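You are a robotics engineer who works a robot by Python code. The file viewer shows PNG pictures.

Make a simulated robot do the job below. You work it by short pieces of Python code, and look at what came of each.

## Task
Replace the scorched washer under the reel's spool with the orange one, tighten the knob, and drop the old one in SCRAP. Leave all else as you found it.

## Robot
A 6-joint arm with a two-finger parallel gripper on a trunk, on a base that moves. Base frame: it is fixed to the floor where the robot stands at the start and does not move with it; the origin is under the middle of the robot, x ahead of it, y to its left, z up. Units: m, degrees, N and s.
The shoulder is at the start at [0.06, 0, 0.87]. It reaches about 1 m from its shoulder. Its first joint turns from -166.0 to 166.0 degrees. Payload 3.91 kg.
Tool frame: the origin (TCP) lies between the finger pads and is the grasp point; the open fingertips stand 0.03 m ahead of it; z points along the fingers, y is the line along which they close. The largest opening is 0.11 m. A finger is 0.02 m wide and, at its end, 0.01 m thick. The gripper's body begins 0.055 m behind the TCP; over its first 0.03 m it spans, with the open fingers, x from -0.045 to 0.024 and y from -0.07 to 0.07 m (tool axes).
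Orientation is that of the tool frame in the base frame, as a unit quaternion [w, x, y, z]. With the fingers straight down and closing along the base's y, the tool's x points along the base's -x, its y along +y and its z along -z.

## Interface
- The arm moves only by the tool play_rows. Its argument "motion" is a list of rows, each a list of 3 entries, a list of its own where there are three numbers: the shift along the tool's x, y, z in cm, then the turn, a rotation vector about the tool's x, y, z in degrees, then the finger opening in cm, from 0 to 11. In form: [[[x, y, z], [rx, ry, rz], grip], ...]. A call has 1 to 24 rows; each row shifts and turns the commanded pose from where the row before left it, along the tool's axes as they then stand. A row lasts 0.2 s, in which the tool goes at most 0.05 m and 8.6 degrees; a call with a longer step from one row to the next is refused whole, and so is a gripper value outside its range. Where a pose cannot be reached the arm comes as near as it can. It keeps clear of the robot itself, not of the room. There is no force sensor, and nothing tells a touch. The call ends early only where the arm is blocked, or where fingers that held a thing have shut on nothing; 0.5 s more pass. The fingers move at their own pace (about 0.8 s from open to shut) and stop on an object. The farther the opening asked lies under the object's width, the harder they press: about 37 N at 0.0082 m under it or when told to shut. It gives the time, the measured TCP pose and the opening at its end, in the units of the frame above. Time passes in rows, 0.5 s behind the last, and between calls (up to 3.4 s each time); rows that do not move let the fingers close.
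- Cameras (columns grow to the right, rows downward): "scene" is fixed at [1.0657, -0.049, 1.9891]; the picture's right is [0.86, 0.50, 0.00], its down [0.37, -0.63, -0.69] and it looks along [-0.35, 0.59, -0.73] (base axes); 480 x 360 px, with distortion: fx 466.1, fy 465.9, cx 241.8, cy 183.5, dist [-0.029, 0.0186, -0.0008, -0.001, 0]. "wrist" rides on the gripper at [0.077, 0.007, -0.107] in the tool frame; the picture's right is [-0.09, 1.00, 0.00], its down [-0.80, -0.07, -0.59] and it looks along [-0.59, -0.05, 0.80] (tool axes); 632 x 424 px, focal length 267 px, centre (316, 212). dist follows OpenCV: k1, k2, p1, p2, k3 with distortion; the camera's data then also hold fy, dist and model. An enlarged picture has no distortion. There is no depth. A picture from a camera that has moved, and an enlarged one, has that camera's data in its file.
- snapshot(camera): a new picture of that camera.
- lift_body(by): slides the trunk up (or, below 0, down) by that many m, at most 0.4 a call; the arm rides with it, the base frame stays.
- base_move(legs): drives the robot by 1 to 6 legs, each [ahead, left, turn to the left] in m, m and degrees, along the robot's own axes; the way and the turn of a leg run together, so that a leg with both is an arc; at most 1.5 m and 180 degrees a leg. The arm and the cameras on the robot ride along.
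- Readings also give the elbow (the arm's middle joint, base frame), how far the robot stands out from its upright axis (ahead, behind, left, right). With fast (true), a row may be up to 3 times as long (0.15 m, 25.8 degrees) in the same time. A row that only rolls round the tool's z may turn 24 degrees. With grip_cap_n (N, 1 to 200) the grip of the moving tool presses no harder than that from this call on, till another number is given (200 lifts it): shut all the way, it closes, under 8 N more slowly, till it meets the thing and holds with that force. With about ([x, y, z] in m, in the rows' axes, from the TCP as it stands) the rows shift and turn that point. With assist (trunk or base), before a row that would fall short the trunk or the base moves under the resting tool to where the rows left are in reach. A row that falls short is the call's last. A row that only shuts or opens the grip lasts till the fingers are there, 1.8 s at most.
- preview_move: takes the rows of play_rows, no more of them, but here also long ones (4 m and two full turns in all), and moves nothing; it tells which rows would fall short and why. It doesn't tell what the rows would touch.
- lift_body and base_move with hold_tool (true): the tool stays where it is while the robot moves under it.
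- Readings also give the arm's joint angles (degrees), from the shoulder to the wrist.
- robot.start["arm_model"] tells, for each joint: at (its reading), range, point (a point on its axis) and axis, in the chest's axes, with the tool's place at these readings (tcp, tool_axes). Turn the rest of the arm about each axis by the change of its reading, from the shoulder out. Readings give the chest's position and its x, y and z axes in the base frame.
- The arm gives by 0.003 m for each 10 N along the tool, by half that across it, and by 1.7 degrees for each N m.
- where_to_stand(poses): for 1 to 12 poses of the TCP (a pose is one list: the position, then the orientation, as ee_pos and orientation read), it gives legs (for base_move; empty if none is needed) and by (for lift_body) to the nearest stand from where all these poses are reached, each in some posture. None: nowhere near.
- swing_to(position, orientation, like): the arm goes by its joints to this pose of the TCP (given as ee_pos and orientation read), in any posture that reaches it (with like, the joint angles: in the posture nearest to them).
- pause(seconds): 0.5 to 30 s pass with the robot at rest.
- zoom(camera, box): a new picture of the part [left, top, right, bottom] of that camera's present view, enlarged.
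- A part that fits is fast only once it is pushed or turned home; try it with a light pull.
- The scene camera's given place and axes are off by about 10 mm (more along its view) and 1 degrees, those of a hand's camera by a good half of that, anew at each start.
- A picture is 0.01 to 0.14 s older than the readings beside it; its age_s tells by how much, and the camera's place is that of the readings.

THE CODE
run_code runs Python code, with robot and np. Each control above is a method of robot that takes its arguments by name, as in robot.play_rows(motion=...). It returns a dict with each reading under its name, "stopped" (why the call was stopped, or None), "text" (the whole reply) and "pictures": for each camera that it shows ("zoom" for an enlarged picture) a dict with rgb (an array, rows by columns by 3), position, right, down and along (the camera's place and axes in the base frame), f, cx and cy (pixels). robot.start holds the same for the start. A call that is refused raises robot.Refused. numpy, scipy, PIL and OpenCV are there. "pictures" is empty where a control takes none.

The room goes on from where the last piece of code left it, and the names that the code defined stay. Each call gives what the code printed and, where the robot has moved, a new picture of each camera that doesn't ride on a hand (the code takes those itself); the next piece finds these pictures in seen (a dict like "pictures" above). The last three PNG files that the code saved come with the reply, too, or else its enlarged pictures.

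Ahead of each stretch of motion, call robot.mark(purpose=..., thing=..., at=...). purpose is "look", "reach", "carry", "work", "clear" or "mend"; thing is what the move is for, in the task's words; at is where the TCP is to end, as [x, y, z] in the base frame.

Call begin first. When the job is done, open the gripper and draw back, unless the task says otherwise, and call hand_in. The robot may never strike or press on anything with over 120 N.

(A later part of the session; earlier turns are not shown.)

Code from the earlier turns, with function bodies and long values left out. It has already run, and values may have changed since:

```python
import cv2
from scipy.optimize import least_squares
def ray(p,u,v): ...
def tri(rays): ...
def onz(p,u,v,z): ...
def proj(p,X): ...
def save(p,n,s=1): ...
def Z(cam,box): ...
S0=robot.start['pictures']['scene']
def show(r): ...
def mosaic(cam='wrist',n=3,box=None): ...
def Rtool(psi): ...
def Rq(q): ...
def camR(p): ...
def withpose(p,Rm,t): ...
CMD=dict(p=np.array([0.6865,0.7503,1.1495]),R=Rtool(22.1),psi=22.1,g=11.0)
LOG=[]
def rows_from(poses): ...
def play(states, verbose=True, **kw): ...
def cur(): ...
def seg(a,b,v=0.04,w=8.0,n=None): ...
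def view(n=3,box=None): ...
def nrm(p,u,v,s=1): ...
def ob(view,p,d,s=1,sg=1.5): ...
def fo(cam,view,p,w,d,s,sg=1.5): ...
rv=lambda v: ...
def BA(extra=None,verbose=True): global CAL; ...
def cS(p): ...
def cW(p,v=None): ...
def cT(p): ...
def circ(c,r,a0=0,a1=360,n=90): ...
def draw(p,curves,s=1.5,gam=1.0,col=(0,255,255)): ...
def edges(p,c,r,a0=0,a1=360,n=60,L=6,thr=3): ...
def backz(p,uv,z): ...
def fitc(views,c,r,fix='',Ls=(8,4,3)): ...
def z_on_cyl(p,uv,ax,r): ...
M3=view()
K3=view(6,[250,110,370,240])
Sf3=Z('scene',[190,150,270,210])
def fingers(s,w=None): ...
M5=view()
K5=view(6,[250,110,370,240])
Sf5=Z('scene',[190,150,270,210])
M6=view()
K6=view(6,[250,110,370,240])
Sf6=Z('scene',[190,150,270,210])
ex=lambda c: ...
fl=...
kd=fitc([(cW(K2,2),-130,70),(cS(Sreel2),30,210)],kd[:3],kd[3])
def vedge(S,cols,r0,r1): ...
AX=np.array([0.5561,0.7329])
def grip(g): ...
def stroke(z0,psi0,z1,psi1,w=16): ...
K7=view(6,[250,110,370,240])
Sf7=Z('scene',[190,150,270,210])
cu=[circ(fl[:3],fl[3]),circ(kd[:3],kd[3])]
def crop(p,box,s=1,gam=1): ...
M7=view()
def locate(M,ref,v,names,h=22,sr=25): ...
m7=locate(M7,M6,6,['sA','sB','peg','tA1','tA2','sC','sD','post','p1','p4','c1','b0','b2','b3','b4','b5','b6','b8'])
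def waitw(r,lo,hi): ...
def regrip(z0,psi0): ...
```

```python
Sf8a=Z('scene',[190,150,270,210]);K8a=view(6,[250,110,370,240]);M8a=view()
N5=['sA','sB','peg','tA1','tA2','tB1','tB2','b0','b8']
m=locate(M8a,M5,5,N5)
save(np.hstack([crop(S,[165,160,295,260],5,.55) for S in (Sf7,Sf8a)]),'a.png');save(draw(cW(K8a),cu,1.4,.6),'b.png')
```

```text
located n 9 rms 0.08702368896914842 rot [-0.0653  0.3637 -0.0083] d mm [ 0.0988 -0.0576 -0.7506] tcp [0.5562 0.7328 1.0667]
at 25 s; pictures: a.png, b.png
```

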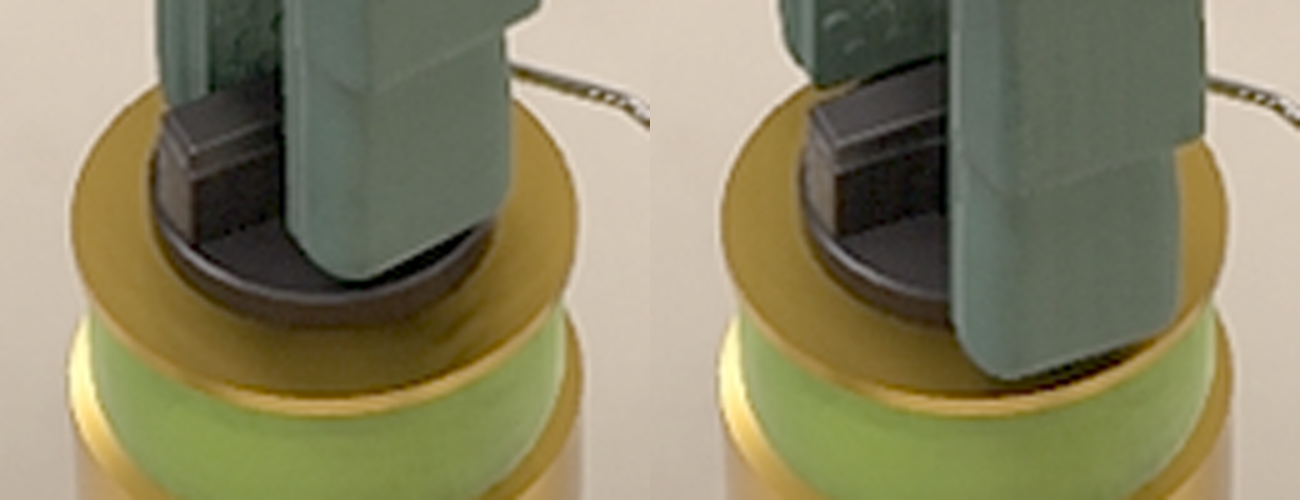

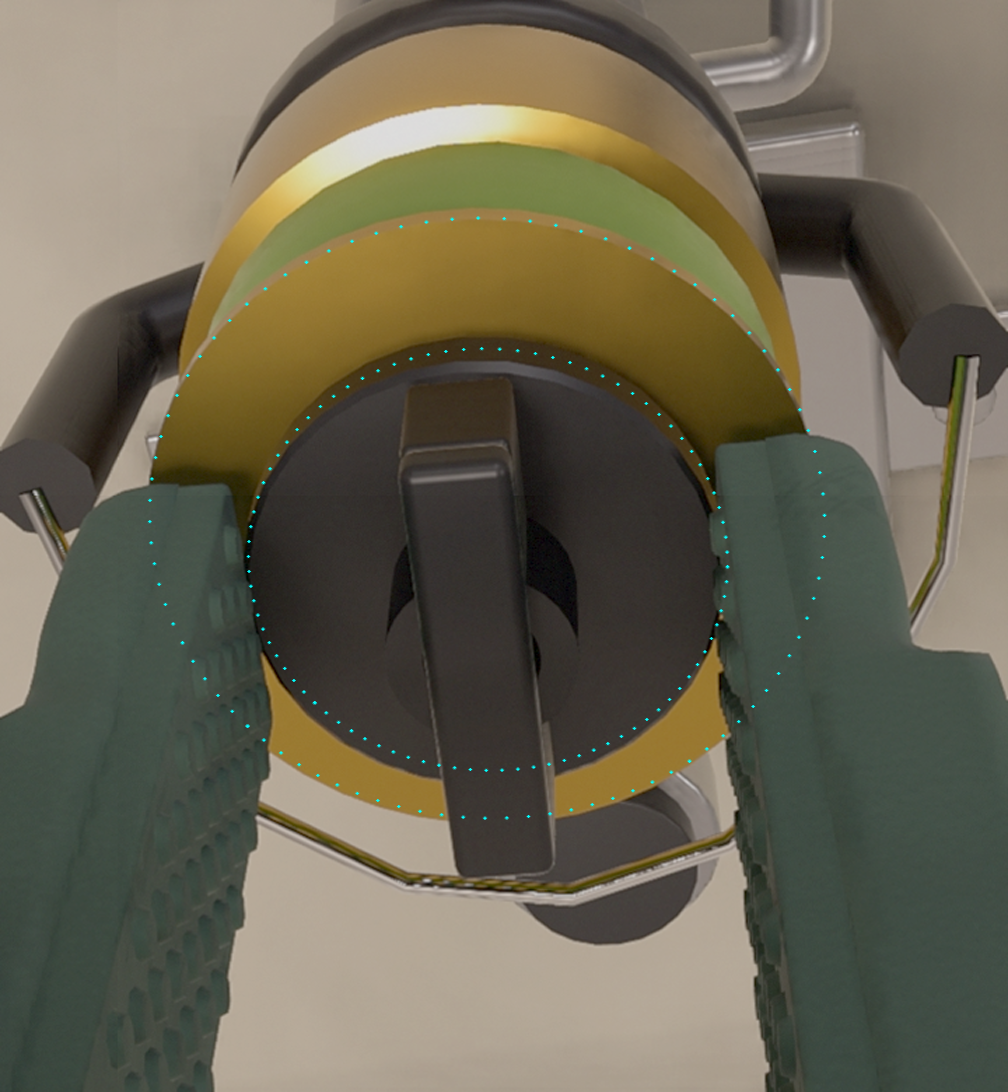

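```python
robot.mark(purpose="mend",thing="knob",at=[*AX,1.070])
r=play([grip(3.7),[*AX,1.0700,55,3.7],[*AX,1.0700,55,0]])
assert r['width']<.014
M8b=view();m=locate(M8b,M5,5,N5);Sf8a=Z('scene',[190,150,270,210])
robot.mark(purpose="work",thing="knob",at=[*AX,1.0725])
r=play(seg(cur(),[*AX,1.0725,246,0],w=16))
K8=view(6,[250,110,370,240]);Sf8=Z('scene',[190,150,270,210]);M8=view()
N6=['sA','sB','peg','tA1','tA2','sC','sD','post','p1','p4','c1','b0','b2','b3','b4','b5','b6','b8']
m8=locate(M8,M6,6,N6)
save(np.hstack([crop(S,[175,160,285,250],5,.55) for S in (Sf7,Sf8a,Sf8)]),'a.png')
for S in (Sf7,Sf8a,Sf8): print(S['rgb'][212:232,228:233,0].mean(1).round())
save(np.hstack([draw(cW(K),cu,1.2,.6) for K in (K7,K8)]),'b.png')
```

```text
t 26.1 cmd [ 0.5561  0.7329  1.07   55.      0.    ] err mm [-0.6 -0.1 -0.4] deg [0.   0.   0.18] w 0.0116 j [-57.8, 22.6, 0.0, 61.0, 0.0, 96.2, 25.1] chest z 0.8701
located n 9 rms 0.13085921125533884 rot [ 0.0847 -0.0036  0.0417] d mm [ 0.1608  0.1755 -0.6837] tcp [0.5563 0.7331 1.0693]
t 29.1 cmd [  0.5561   0.7329   1.0725 246.       0.    ] err mm [-1.3 -1.  -0.9] deg [-0.28  0.23 -0.08] w 0.0115 j [-57.8, 22.7, 0.0, 60.9, 0.2, 96.7, -165.9] chest z 0.8701
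located n 17 rms 0.45195911075558026 rot [-0.2876  0.1221 -0.0042] d mm [-0.2708 -0.4273 -3.0569] tcp [0.5558 0.7325 1.0694]
[39. 29. 19.  7.  7.  6. 12. 31. 26. 15. 18. 18. 17. 16. 24. 30. 33. 35. 38. 40.]
[42. 40. 37. 35. 42. 24.  3. 15. 18. 16. 17. 17. 17. 16. 22. 27. 29. 31. 33. 35.]
[41. 39. 37. 37. 35. 16. 17. 23. 17. 18. 17. 18. 18. 16. 18. 25. 28. 32. 35. 37.]
at 29 s; pictures: scene, a.png, b.png
```

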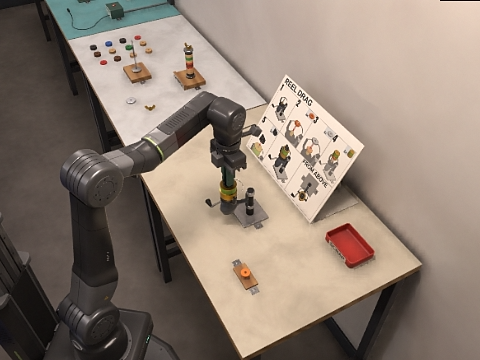

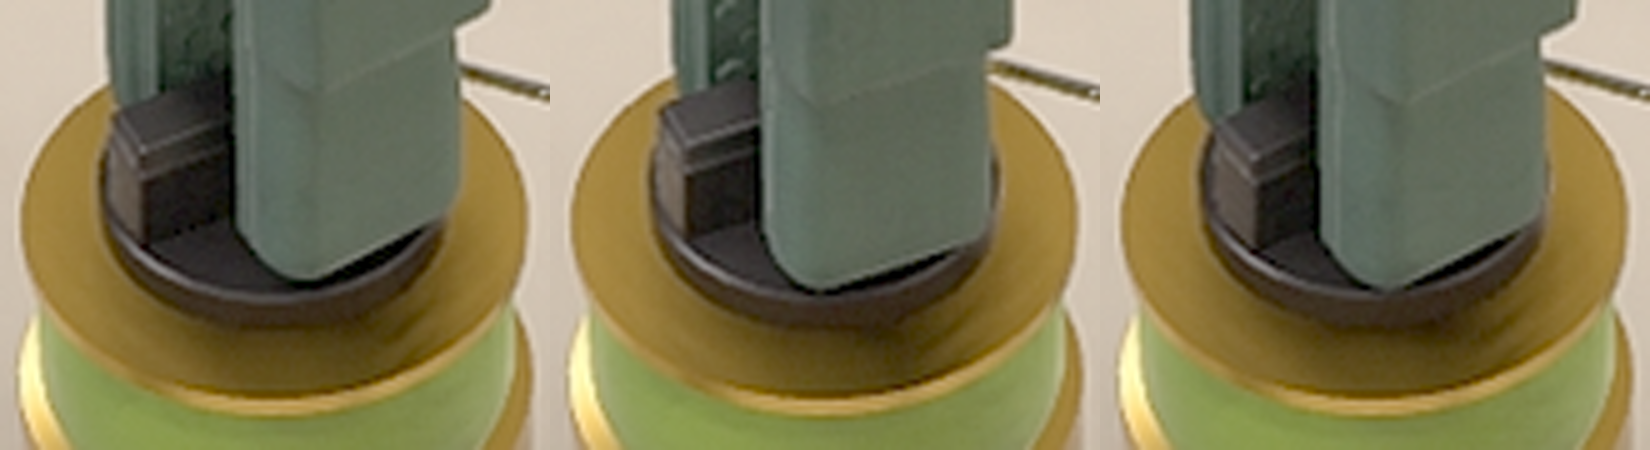

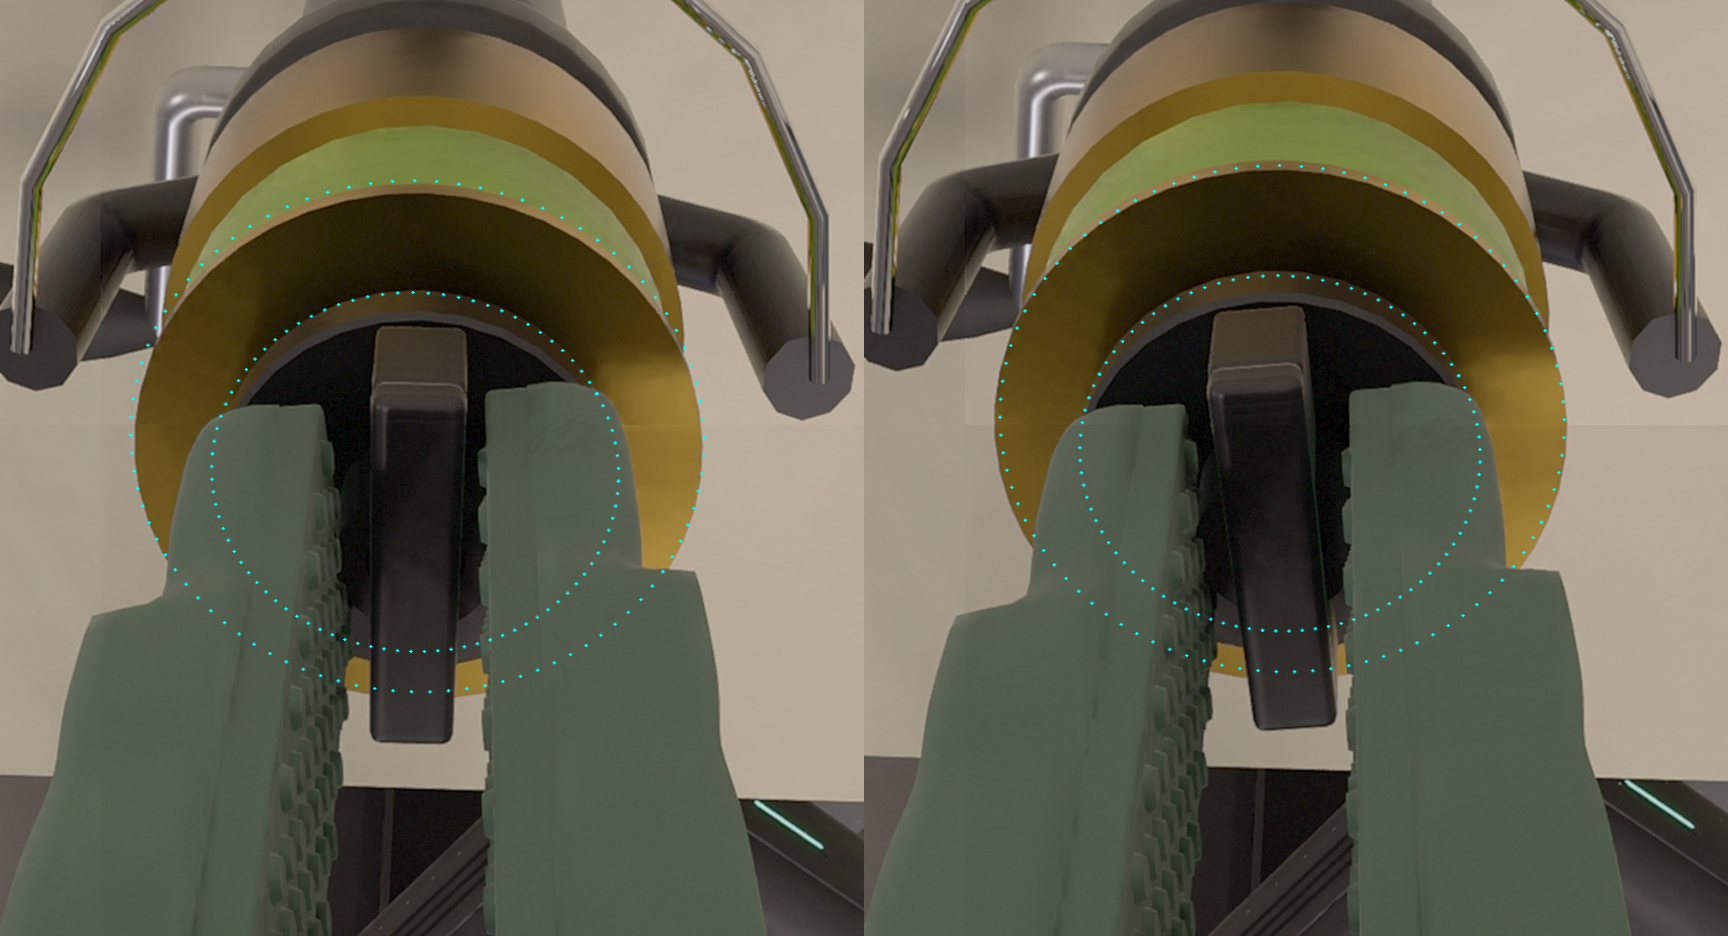

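```python
def like(K,m): return withpose(K,camR(m),m['position'])
m8b=m
sets=[('0',cW(K3,3),Sf3,-31.6),('75',cW(K5,5),Sf5,58.4),('262',cW(K6,6),Sf6,246),('452',like(K7,m7),Sf7,246),('637',like(K8,m8),Sf8,246)]
for n,k,S,psi in sets:
    print(n,end=' ');fitc([(k,psi+180-45,psi+180+45),(cS(S),-130,-40)],[.5559,.7329,1.0325],.0171,fix='r',Ls=(6,4,3))
for n,k,S,psi in sets:
    print('spool',n,end=' ');fitc([(k,psi+180-70,psi+180+70),(cS(S),-170,50)],fl[:3],fl[3],fix='r',Ls=(4,3))
save(np.hstack([crop(S,[185,170,250,240],6,.55) for n,k,S,psi in sets]),'a.png')
save(np.vstack([crop(k,[150,130,550,330],2,.55) for n,k,S,psi in sets[1:]]),'b.png')
```

```text
0 circle mm [ 556.12  732.81 1031.7    17.1 ] n [60, 46] mad 0.027
75 circle mm [ 556.04  732.73 1031.91   17.1 ] n [60, 60] mad 0.023
262 circle mm [ 555.91  732.84 1032.18   17.1 ] n [60, 60] mad 0.019
452 circle mm [ 555.97  732.82 1032.73   17.1 ] n [60, 60] mad 0.023
637 circle mm [ 555.95  732.82 1033.21   17.1 ] n [60, 57] mad 0.023
spool 0 circle mm [ 556.07  732.85 1031.1    24.47] n [60, 55] mad 0.024
spool 75 circle mm [ 555.98  732.63 1031.27   24.47] n [60, 59] mad 0.023
spool 262 circle mm [ 555.92  732.88 1031.     24.47] n [60, 59] mad 0.022
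spool 452 circle mm [ 555.95  732.89 1031.03   24.47] n [60, 60] mad 0.023
spool 637 circle mm [ 555.95  732.88 1031.01   24.47] n [60, 60] mad 0.024
at 29 s; pictures: a.png, b.png
```

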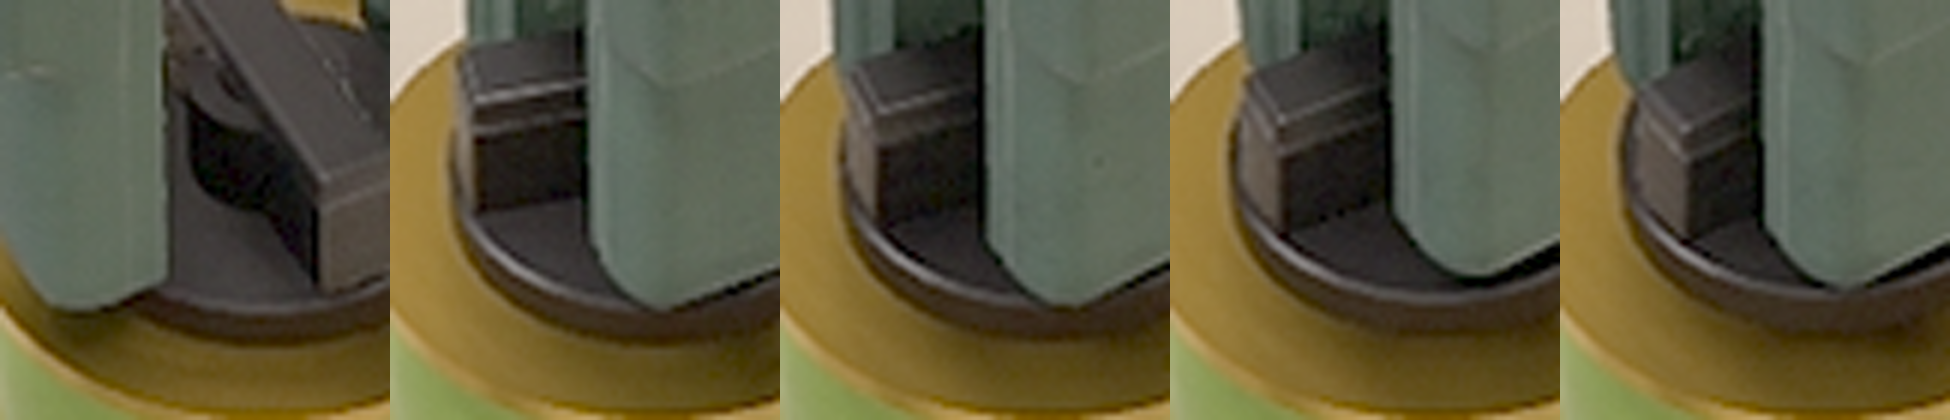

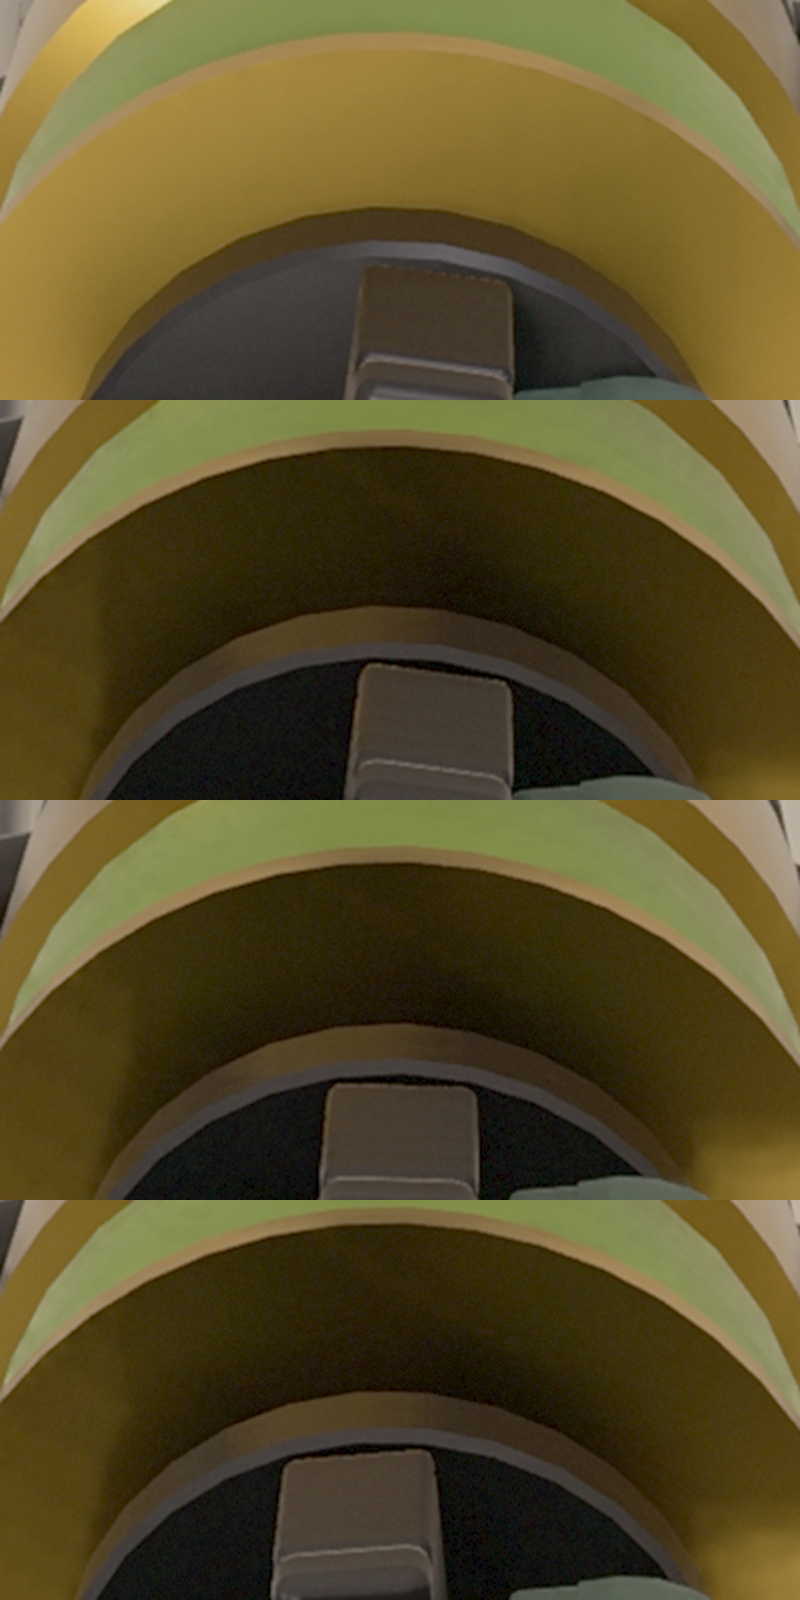

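```python
def gap(k,S,psi,g0):
    a=fitc([(k,psi+135,psi+225),(cS(S),-130,-40)],[.5559,.7329,1.031+g0],.0171,fix='r',Ls=(8,4,3))
    b=fitc([(k,psi+110,psi+250),(cS(S),-170,50)],fl[:3],fl[3],fix='r',Ls=(4,3))
    return a[2]-b[2]
def regrip(z0,psi0):
    a=grip(4.2);b=np.array([*AX,z0,psi0,4.2]);c_=b.copy();c_[4]=0
    r=play([a]+seg(a,b,w=22)+[c_]);assert .009<r['width']<.014
    return r
turned=637;z0=1.0700
for i in range(2):
    robot.mark(purpose="work",thing="knob",at=[*AX,z0+.0025])
    regrip(z0,66)
    r=play(seg(cur(),[*AX,z0+.0025,246,0],w=18));turned+=180
    K9=view(6,[250,110,370,240]);Sf9=Z('scene',[190,150,270,210]);M9=view()
    m9=locate(M9,M6,6,N6);ge=.00044+turned/360e3
    tcpz=m9['position'][2]+CAL['tc'][2]
    g=gap(like(K9,m9),Sf9,246,ge+.0005);print('turned',turned,'gap',g,'expected',ge,'held back',CMD['p'][2]-tcpz)
    z0+=.0005
    if abs(g-ge)>.0003 or CMD['p'][2]-tcpz<.0012: break
save(np.hstack([crop(S,[175,160,285,250],5,.55) for S in (Sf8,Sf9)]),'a.png')
save(np.hstack([draw(cW(K),cu,1.2,.6) for K in (K8,K9)]),'b.png')
```

```text
t 32.8 cmd [ 0.5561  0.7329  1.07   66.      0.    ] err mm [-1.  -0.6  0.5] deg [-0.03  0.25 -0.08] w 0.0116 j [-57.8, 22.6, 0.0, 61.0, 0.3, 96.4, 14.2] chest z 0.8701
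t 35.4 cmd [  0.5561   0.7329   1.0725 246.       0.    ] err mm [-1.  -0.5 -1.5] deg [-0.16  0.03  0.17] w 0.0115 j [-57.9, 22.7, 0.0, 60.8, 0.0, 96.6, -166.1] chest z 0.87
located n 18 rms 0.5952297052963369 rot [-0.2049 -0.0648  0.2508] d mm [-0.0372  0.2011 -3.1951] tcp [0.5561 0.7331 1.0693]
circle mm [ 555.94  732.87 1033.75   17.1 ] n [60, 55] mad 0.031
circle mm [ 555.99  732.9  1031.04   24.47] n [60, 60] mad 0.029
turned 817 gap 0.002705940924262462 expected 0.0027094444444444444 held back 0.0033891408965682768
t 39.4 cmd [ 0.5561  0.7329  1.0705 66.      0.    ] err mm [ 0.3 -0.6 -0.7] deg [-0.06  0.1   0.17] w 0.0115 j [-57.8, 22.6, 0.0, 60.9, 0.1, 96.3, 14.0] chest z 0.8701
t 42.0 cmd [  0.5561   0.7329   1.073  246.       0.    ] err mm [-0.8 -1.1 -2.2] deg [-0.32  0.07 -0.08] w 0.0115 j [-57.9, 22.8, 0.0, 60.8, 0.1, 96.8, -165.7] chest z 0.8701
located n 18 rms 0.7759421163543027 rot [-0.2801  0.015  -0.2023] d mm [-0.2582 -0.4814 -3.0171] tcp [0.5558 0.7324 1.07  ]
circle mm [ 555.95  732.85 1034.37   17.1 ] n [60, 56] mad 0.048
circle mm [ 556.01  732.86 1031.08   24.47] n [60, 60] mad 0.025
turned 997 gap 0.0032878940956306835 expected 0.0032094444444444445 held back 0.003357613611322474
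at 42 s; pictures: scene, a.png, b.png
```

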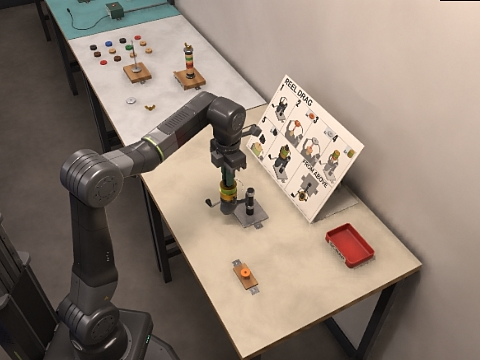

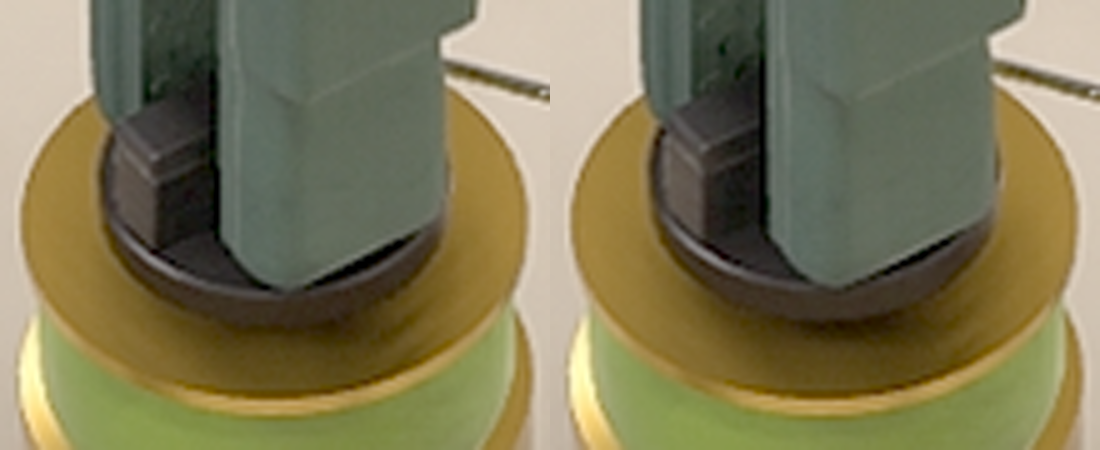

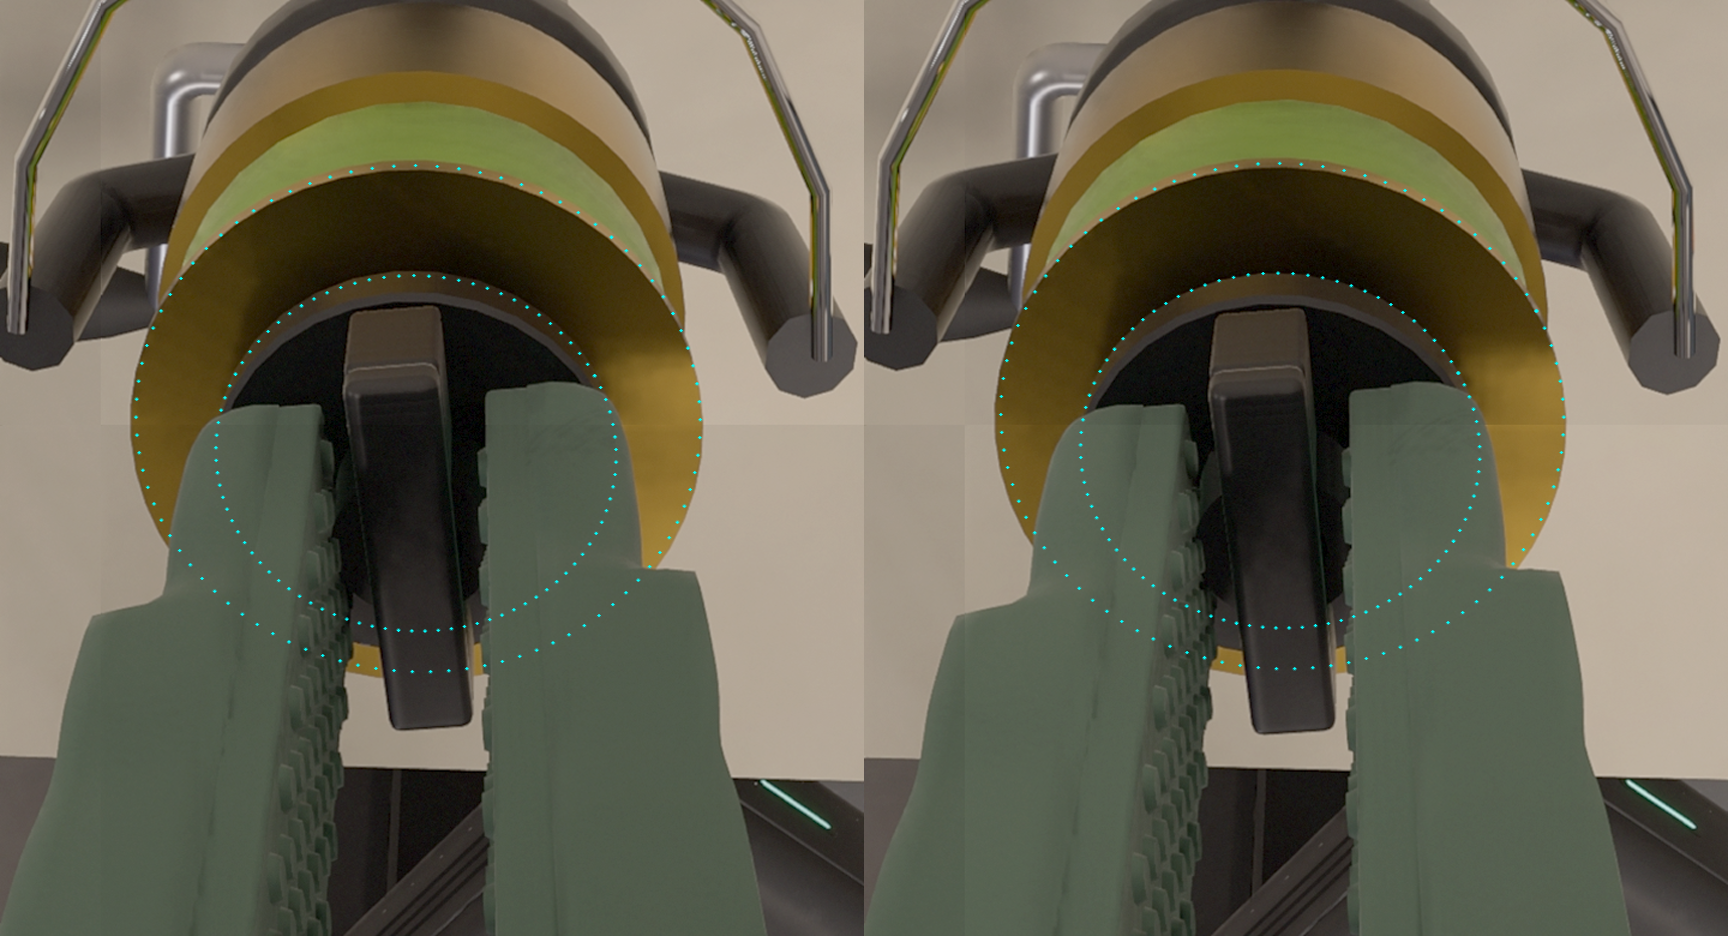

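```python
for i in range(3):
    robot.mark(purpose="work",thing="knob",at=[*AX,z0+.0025])
    regrip(z0,66)
    r=play(seg(cur(),[*AX,z0+.0025,246,0],w=18));turned+=180
    K9=view(6,[250,110,370,240]);Sf9=Z('scene',[190,150,270,210]);M9=view()
    m9=locate(M9,M6,6,N6);ge=.00046+turned/360e3
    tcpz=m9['position'][2]+CAL['tc'][2]
    g=gap(like(K9,m9),Sf9,246,ge+.0005);print('turned',turned,'gap',g,'expected',ge,'held back',CMD['p'][2]-tcpz)
    z0+=.0005
    if abs(g-ge)>.0003 or CMD['p'][2]-tcpz<.002: break
save(np.hstack([crop(S,[175,160,285,250],5,.55) for S in (Sf8,Sf9)]),'a.png')
save(np.hstack([draw(cW(K),cu,1.2,.6) for K in (K8,K9)]),'b.png')
```

```text
t 45.9 cmd [ 0.5561  0.7329  1.071  66.      0.    ] err mm [-0.6 -0.7 -0.2] deg [-0.06  0.1  -0.08] w 0.0115 j [-57.8, 22.6, 0.0, 60.9, 0.2, 96.5, 14.2] chest z 0.8697
t 48.6 cmd [  0.5561   0.7329   1.0735 246.       0.    ] err mm [-0.2 -1.  -1.5] deg [ 0.    0.   -0.34] w 0.0115 j [-57.8, 22.5, 0.0, 60.9, 0.1, 96.4, -165.6] chest z 0.8697
located n 18 rms 0.45616045278850526 rot [ 0.0555 -0.0843 -0.3879] d mm [-0.0045  0.1836 -3.2363] tcp [0.5561 0.7331 1.0703]
circle mm [ 555.93  732.89 1034.86   17.1 ] n [60, 59] mad 0.053
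circle mm [ 555.95  732.88 1031.02   24.47] n [60, 60] mad 0.031
turned 1177 gap 0.0038472569255976197 expected 0.0037294444444444445 held back 0.003109287473524125
t 52.5 cmd [ 0.5561  0.7329  1.0715 66.      0.    ] err mm [-0.4  0.5 -2. ] deg [-0.32  0.07 -0.08] w 0.0318 j [-57.9, 22.8, 0.0, 60.8, 0.0, 96.5, 14.2] chest z 0.8697
Traceback (most recent call last):
  File "code26", line 3, in <module>
    regrip(z0,66)
    ~~~~~~^^^^^^^
  File "code25", line 7, in regrip
    r=play([a]+seg(a,b,w=22)+[c_]);assert .009<r['width']<.014
                                          ^^^^^^^^^^^^^^^^^^^^
AssertionError
at 53 s; pictures: scene, 250_zoom.png, 251_zoom.png, 252_zoom.png
```

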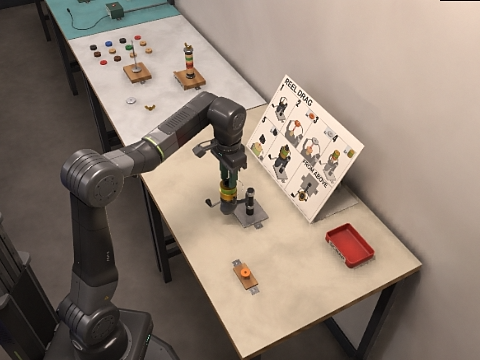

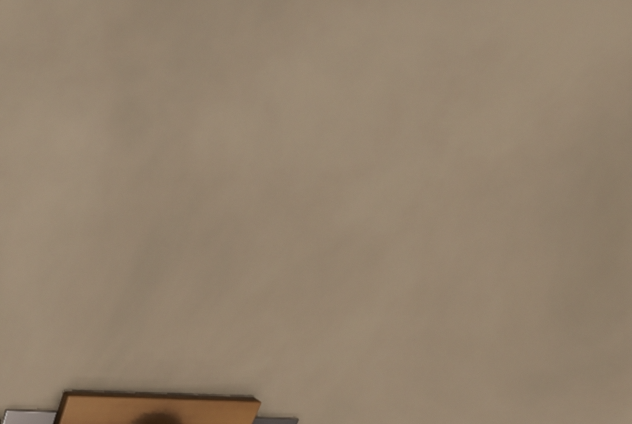

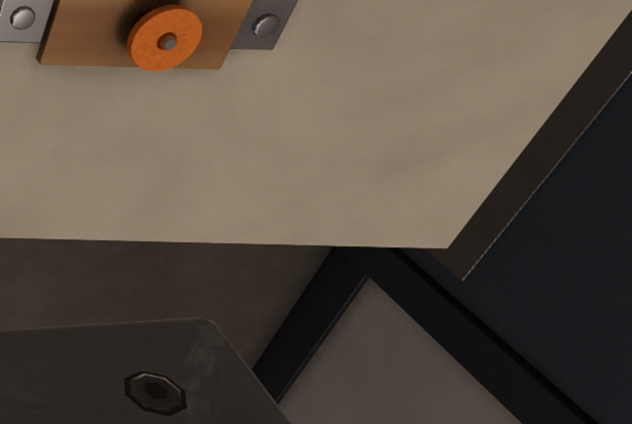

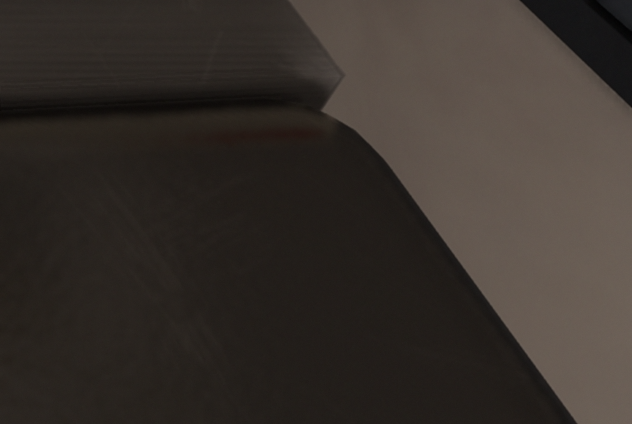

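```python
print(LOG[-1][1]['text'])
Ma=view();Ka=view(6,[250,110,370,240]);Sa=Z('scene',[190,150,270,210])
m=locate(Ma,M5,5,N5)
print(gap(like(Ka,m),Sa,66,.004))
save(np.hstack([crop(S,[165,160,295,260],5,.55) for S in (Sf9,Sa)]),'a.png');save(draw(cW(Ka),cu,1.4,.6),'b.png')
AM=robot.start['arm_model']
def fk(r):
    T=np.eye(4)
    for a0,a,p,w in zip(AM['at'],r['joint angles'],AM['point'],AM['axis']):
        Rm=rv(np.array(w)*np.radians(a-a0));M=np.eye(4);M[:3,:3]=Rm;M[:3,3]=p-Rm@p;T=T@M
    return np.array(r['chest position'])+np.array(r['chest axes']).T@(T[:3,:3]@AM['tcp']+T[:3,3])
for s,rr in LOG: print(s[2:],((np.array(rr['ee_pos'])-s[:3])*1e3).round(1),((fk(rr)-s[:3])*1e3).round(1),rr['chest position'],rr['trunk travel left (down, up)'])
```

```text
t: 52.5
ee_pos: [0.5557, 0.7334, 1.0695]
orientation: [-0.002, -0.544, 0.839, -0.002]
width: 0.0318
joint angles: [-57.9, 22.8, 0.0, 60.8, 0.0, 96.5, 14.2]
elbow: [0.43, 0.3848, 1.285]
joints allow a turn about the tool's z of: [150.0, -180.0]
trunk travel left (down, up): [-0.285, 0.255]
robot x, y, heading: [0.3534, 0.2426, 22.1]
stands out: [0.429, 0.28, 0.459, 0.28]
chest position: [0.3531, 0.2448, 0.8697]
chest axes: [[0.9254, 0.3789, -0.0002], [-0.3789, 0.9254, -0.0015], [-0.0004, 0.0015, 1.0]]
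located n 9 rms 0.1322509626532587 rot [-0.1474  0.0574 -0.1176] d mm [ 0.2642  0.5887 -2.2225] tcp [0.5564 0.7335 1.0693]
circle mm [ 555.94  732.57 1035.23   17.1 ] n [60, 56] mad 0.05
circle mm [ 555.97  732.57 1031.31   24.47] n [60, 59] mad 0.023
0.003916243974583011
[  1.115 -31.6     5.   ] [-0.3 -1.7  2.4] [ 0.5 -2.8  3. ] [0.3547, 0.2447, 0.8701] [-0.285, 0.255]
[  1.067 -31.6     2.6  ] [-0.8  0.3  0.9] [-0.1 -2.2  1.9] [0.3547, 0.2448, 0.8701] [-0.285, 0.255]
[  1.0667 -31.6      0.    ] [-0.5 -1.3  1.9] [-0.3 -2.4  3. ] [0.3545, 0.2446, 0.8701] [-0.285, 0.255]
[ 1.0667 58.4     0.    ] [-0.4 -0.8  2. ] [-0.1 -1.7  2.6] [0.3543, 0.2449, 0.87] [-0.285, 0.255]
[  1.0682 246.       0.    ] [-0.9 -0.8  0.8] [-0.4 -2.7  1.3] [0.3544, 0.2449, 0.8701] [-0.285, 0.255]
[ 1.0672 51.      0.    ] [-0.8 -0.8  0. ] [ 0.  -1.8  1.2] [0.3544, 0.2449, 0.8701] [-0.285, 0.255]
[  1.0692 246.       0.    ] [ 0.4 -0.2  2.3] [ 0. -1.  3.] [0.3546, 0.245, 0.8701] [-0.285, 0.255]
[ 1.0675 55.      0.    ] [-0.2  0.6  0.5] [ 0.5 -1.9  1.3] [0.3543, 0.245, 0.8701] [-0.285, 0.255]
[ 1.0675 55.      0.    ] [-0.2  0.6  0.5] [ 0.2 -1.8  1.2] [0.3543, 0.245, 0.8701] [-0.285, 0.255]
[ 1.0675 55.      0.    ] [-0.2  0.6  0.5] [ 0.2 -1.8  1.2] [0.3543, 0.245, 0.8701] [-0.285, 0.255]
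[ 1.0675 55.      0.    ] [-0.2  0.6  0.5] [ 0.4 -1.8  1.2] [0.3544, 0.245, 0.8701] [-0.285, 0.255]
[ 1.07 55.    0.  ] [-0.6 -0.1 -0.4] [ 0.7 -1.7  2.1] [0.3543, 0.245, 0.8701] [-0.285, 0.255]
[  1.0725 246.       0.    ] [-1.3 -1.  -0.9] [-0.  -2.8 -0.8] [0.3543, 0.2449, 0.8701] [-0.285, 0.255]
[ 1.07 66.    0.  ] [-1.  -0.6  0.5] [ 0.1 -2.3  1.7] [0.3547, 0.245, 0.8701] [-0.285, 0.255]
[  1.0725 246.       0.    ] [-1.  -0.5 -1.5] [ 0.3 -2.1  0. ] [0.3545, 0.2448, 0.87] [-0.285, 0.255]
[ 1.0705 66.      0.    ] [ 0.3 -0.6 -0.7] [ 0.5 -1.5  2.1] [0.3544, 0.2452, 0.8701] [-0.285, 0.255]
[  1.073 246.      0.   ] [-0.8 -1.1 -2.2] [-0.3 -2.9 -1.1] [0.3544, 0.2444, 0.8701] [-0.285, 0.255]
[ 1.071 66.     0.   ] [-0.6 -0.7 -0.2] [-1.9 -2.4  1.2] [0.3526, 0.2449, 0.8697] [-0.285, 0.255]
[  1.0735 246.       0.    ] [-0.2 -1.  -1.5] [-1.1 -2.2 -0.6] [0.3529, 0.2451, 0.8697] [-0.285, 0.255]
[ 1.0715 66.      0.    ] [-0.4  0.5 -2. ] [-1.1 -1.4 -0.2] [0.3531, 0.2448, 0.8697] [-0.285, 0.255]
at 53 s; pictures: a.png, b.png
```

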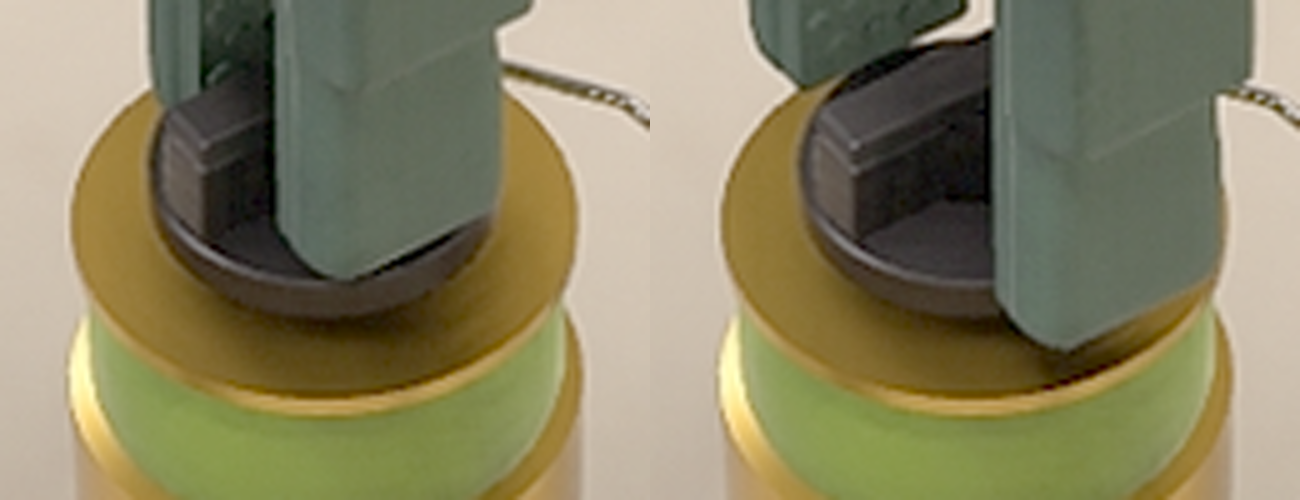

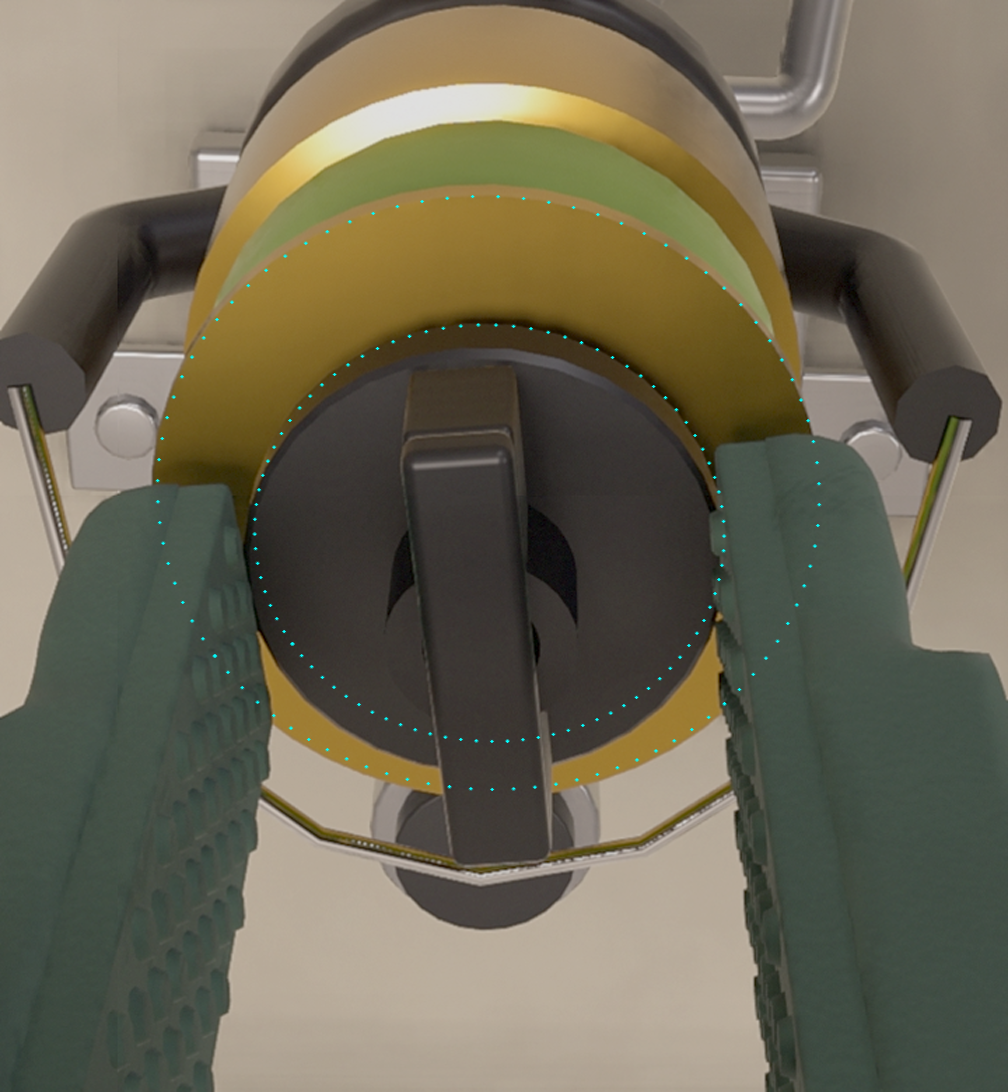

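```python
def regrip(z0,psi0):
    a=grip(4.3);b=np.array([*AX,z0,psi0,4.3]);c_=b.copy();c_[4]=0
    r=play([a]+seg(a,b,w=22)+[c_]);assert .009<r['width']<.034
    return r
N3=['sD','sC','post','p3','p4','card','ci','dscr','peg','b0','b1','b3','b4','b5']
z0=1.074
robot.mark(purpose="work",thing="knob",at=[*AX,z0+.0025])
regrip(z0,-24)
Ma=view();m=locate(Ma,M3,3,N3)
r=play(seg(cur(),[*AX,z0+.0025,246,0],w=18));turned+=270
K9=view(6,[250,110,370,240]);Sf9=Z('scene',[190,150,270,210]);M9=view()
m9=locate(M9,M6,6,N6);ge=.0005+turned/360e3
g=gap(like(K9,m9),Sf9,246,ge+.0005);print('turned',turned,'gap',g,'expected',ge)
save(np.hstack([crop(S,[165,150,295,250],5,.55) for S in (Sa,Sf9)]),'a.png')
save(np.hstack([draw(cW(K),cu,1.2,.6) for K in (Ka,K9)]),'b.png')
```

```text
t 55.7 cmd [  0.5561   0.7329   1.074  -24.       0.    ] err mm [ 0.2 -0.8 -1.9] deg [-0.34  0.07 -0.01] w 0.031 j [-57.8, 22.8, 0.0, 60.4, 0.0, 97.1, 104.1] chest z 0.8697
located n 9 rms 0.25088880452601886 rot [-0.296   0.1063 -0.1199] d mm [ 0.6938 -0.0876 -1.4627] tcp [0.5568 0.7328 1.0725]
t 59.6 cmd [  0.5561   0.7329   1.0765 246.       0.    ] err mm [-0.5 -1.4  0.3] deg [ 0.06 -0.1   0.17] w 0.031 j [-57.9, 22.4, 0.0, 60.3, 0.0, 97.1, -166.1] chest z 0.8698
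located n 16 rms 0.2814767309701211 rot [-0.0333 -0.0802  0.1778] d mm [ 0.1549 -0.8155 -1.4257] tcp [0.5563 0.7321 1.0751]
circle mm [ 556.59  732.87 1038.15   17.1 ] n [60, 56] mad 0.019
circle mm [ 555.93  732.92 1030.98   24.47] n [60, 60] mad 0.028
turned 1447 gap 0.007165009090812635 expected 0.004519444444444444
at 60 s; pictures: scene, a.png, b.png
```

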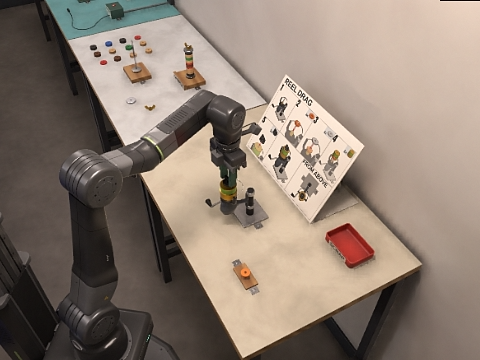

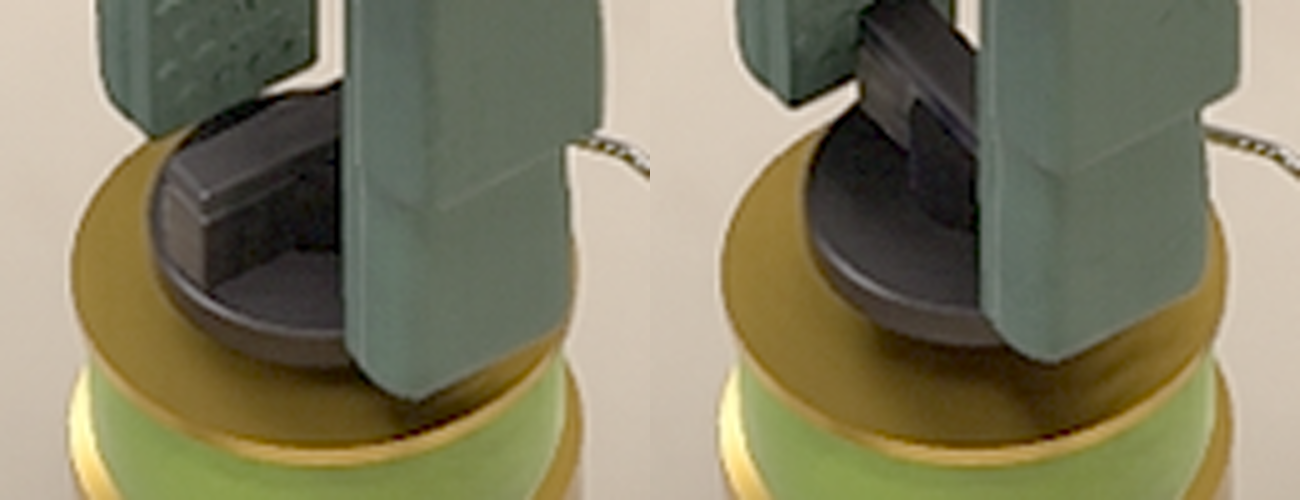

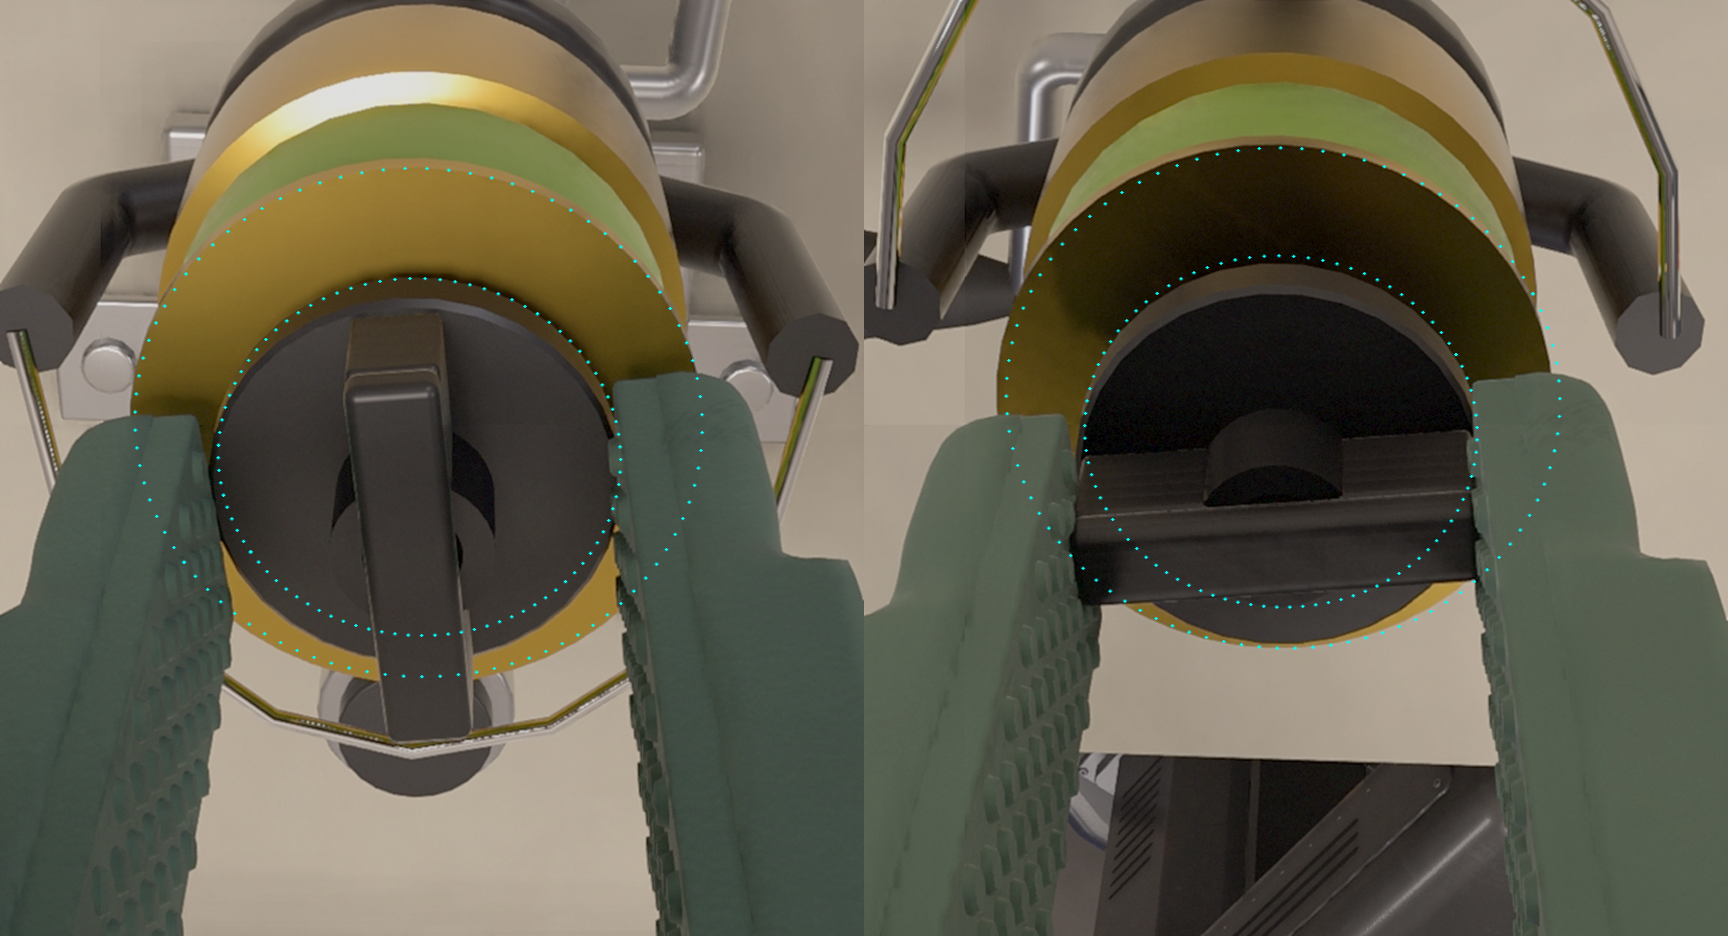

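```python
es=np.array([0.855,-0.519]);en=np.array([0.519,0.855])
def sn(s,n): return s*es+n*en
def path(wps,v=.04,w=8.3,rad=.03,acc=.35,v0=.25,v1=.2):
    # rounded polyline through states, eased in and out
    W=[cur()]+[np.array(x,float) for x in wps];pts=[W[0]]
    for i in range(1,len(W)-1):
        la=np.linalg.norm(W[i][:3]-W[i-1][:3]);lb=np.linalg.norm(W[i+1][:3]-W[i][:3]);rr=rad[i-1] if np.ndim(rad) else rad
        A=W[i]+(W[i-1]-W[i])*min(rr/la,.5);B=W[i]+(W[i+1]-W[i])*min(rr/lb,.5)
        pts+=[(1-t)**2*A+2*t*(1-t)*W[i]+t*t*B for t in np.linspace(0,1,15)]
    pts=np.array(pts+[W[-1]]);d=np.diff(pts,axis=0)
    u=np.r_[0,np.cumsum(np.maximum(np.linalg.norm(d[:,:3],axis=1)/v,abs(d[:,3])/w)+1e-9)]
    n=1
    while True:
        k=np.arange(n);st=np.minimum(1,np.minimum(v0+acc*k,v1+acc*(n-1-k)))
        if st.sum()>=u[-1]: break
        n+=1
    uu=np.cumsum(st)/st.sum()*u[-1]
    return list(np.stack([np.interp(uu,u,pts[:,j]) for j in range(5)],1))
print('crank',tri([ray(cW(M5,5),1150,185),ray(cW(M3,3),761,124)])[0][:2]@np.array([es,en]).T)
PK=sn(-.17,.93);PS=sn(-.075,.99);PG=sn(-.08,.86);PO=sn(.31,.98)
robot.mark(purpose="carry",thing="knob",at=[*PK,.895])
r=play(path([[*AX,1.125,246,0],[*sn(-.06,.925),1.115,195,0],[*PK,.96,148.4,0],[*PK,.8955,148.4,0]],rad=[.02,.06,.03]))
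Ma=view();Ka=view(6,[250,110,370,240])
def Sat(X): u=proj(cS(S0),X);return Z('scene',[u[0]-40,u[1]-30,int(u[0]-40)+80,int(u[1]-30)+60])
Sa=Sat([*PK,.88])
cu2=[circ([*PK,.8565],.0171),fingers(cur(),.031)]
save(Ma,'a.png',.6);save(draw(cW(Ka),cu2,1.2,.6),'b.png');save(draw(cS(Sa),cu2,3,.7),'c.png')
```

```text
crank [0.0285 0.8749]
t 63.3 cmd [  0.3373   0.8834   0.8955 148.4      0.    ] err mm [ 1.08 -2.18  2.1 ] deg [-0.11  0.03  0.17] w 0.031 j [-80.3, 44.8, 0.0, 54.4, 0.1, 80.8, -45.9] chest z 0.8697
at 63 s; pictures: scene, a.png, b.png, c.png
```

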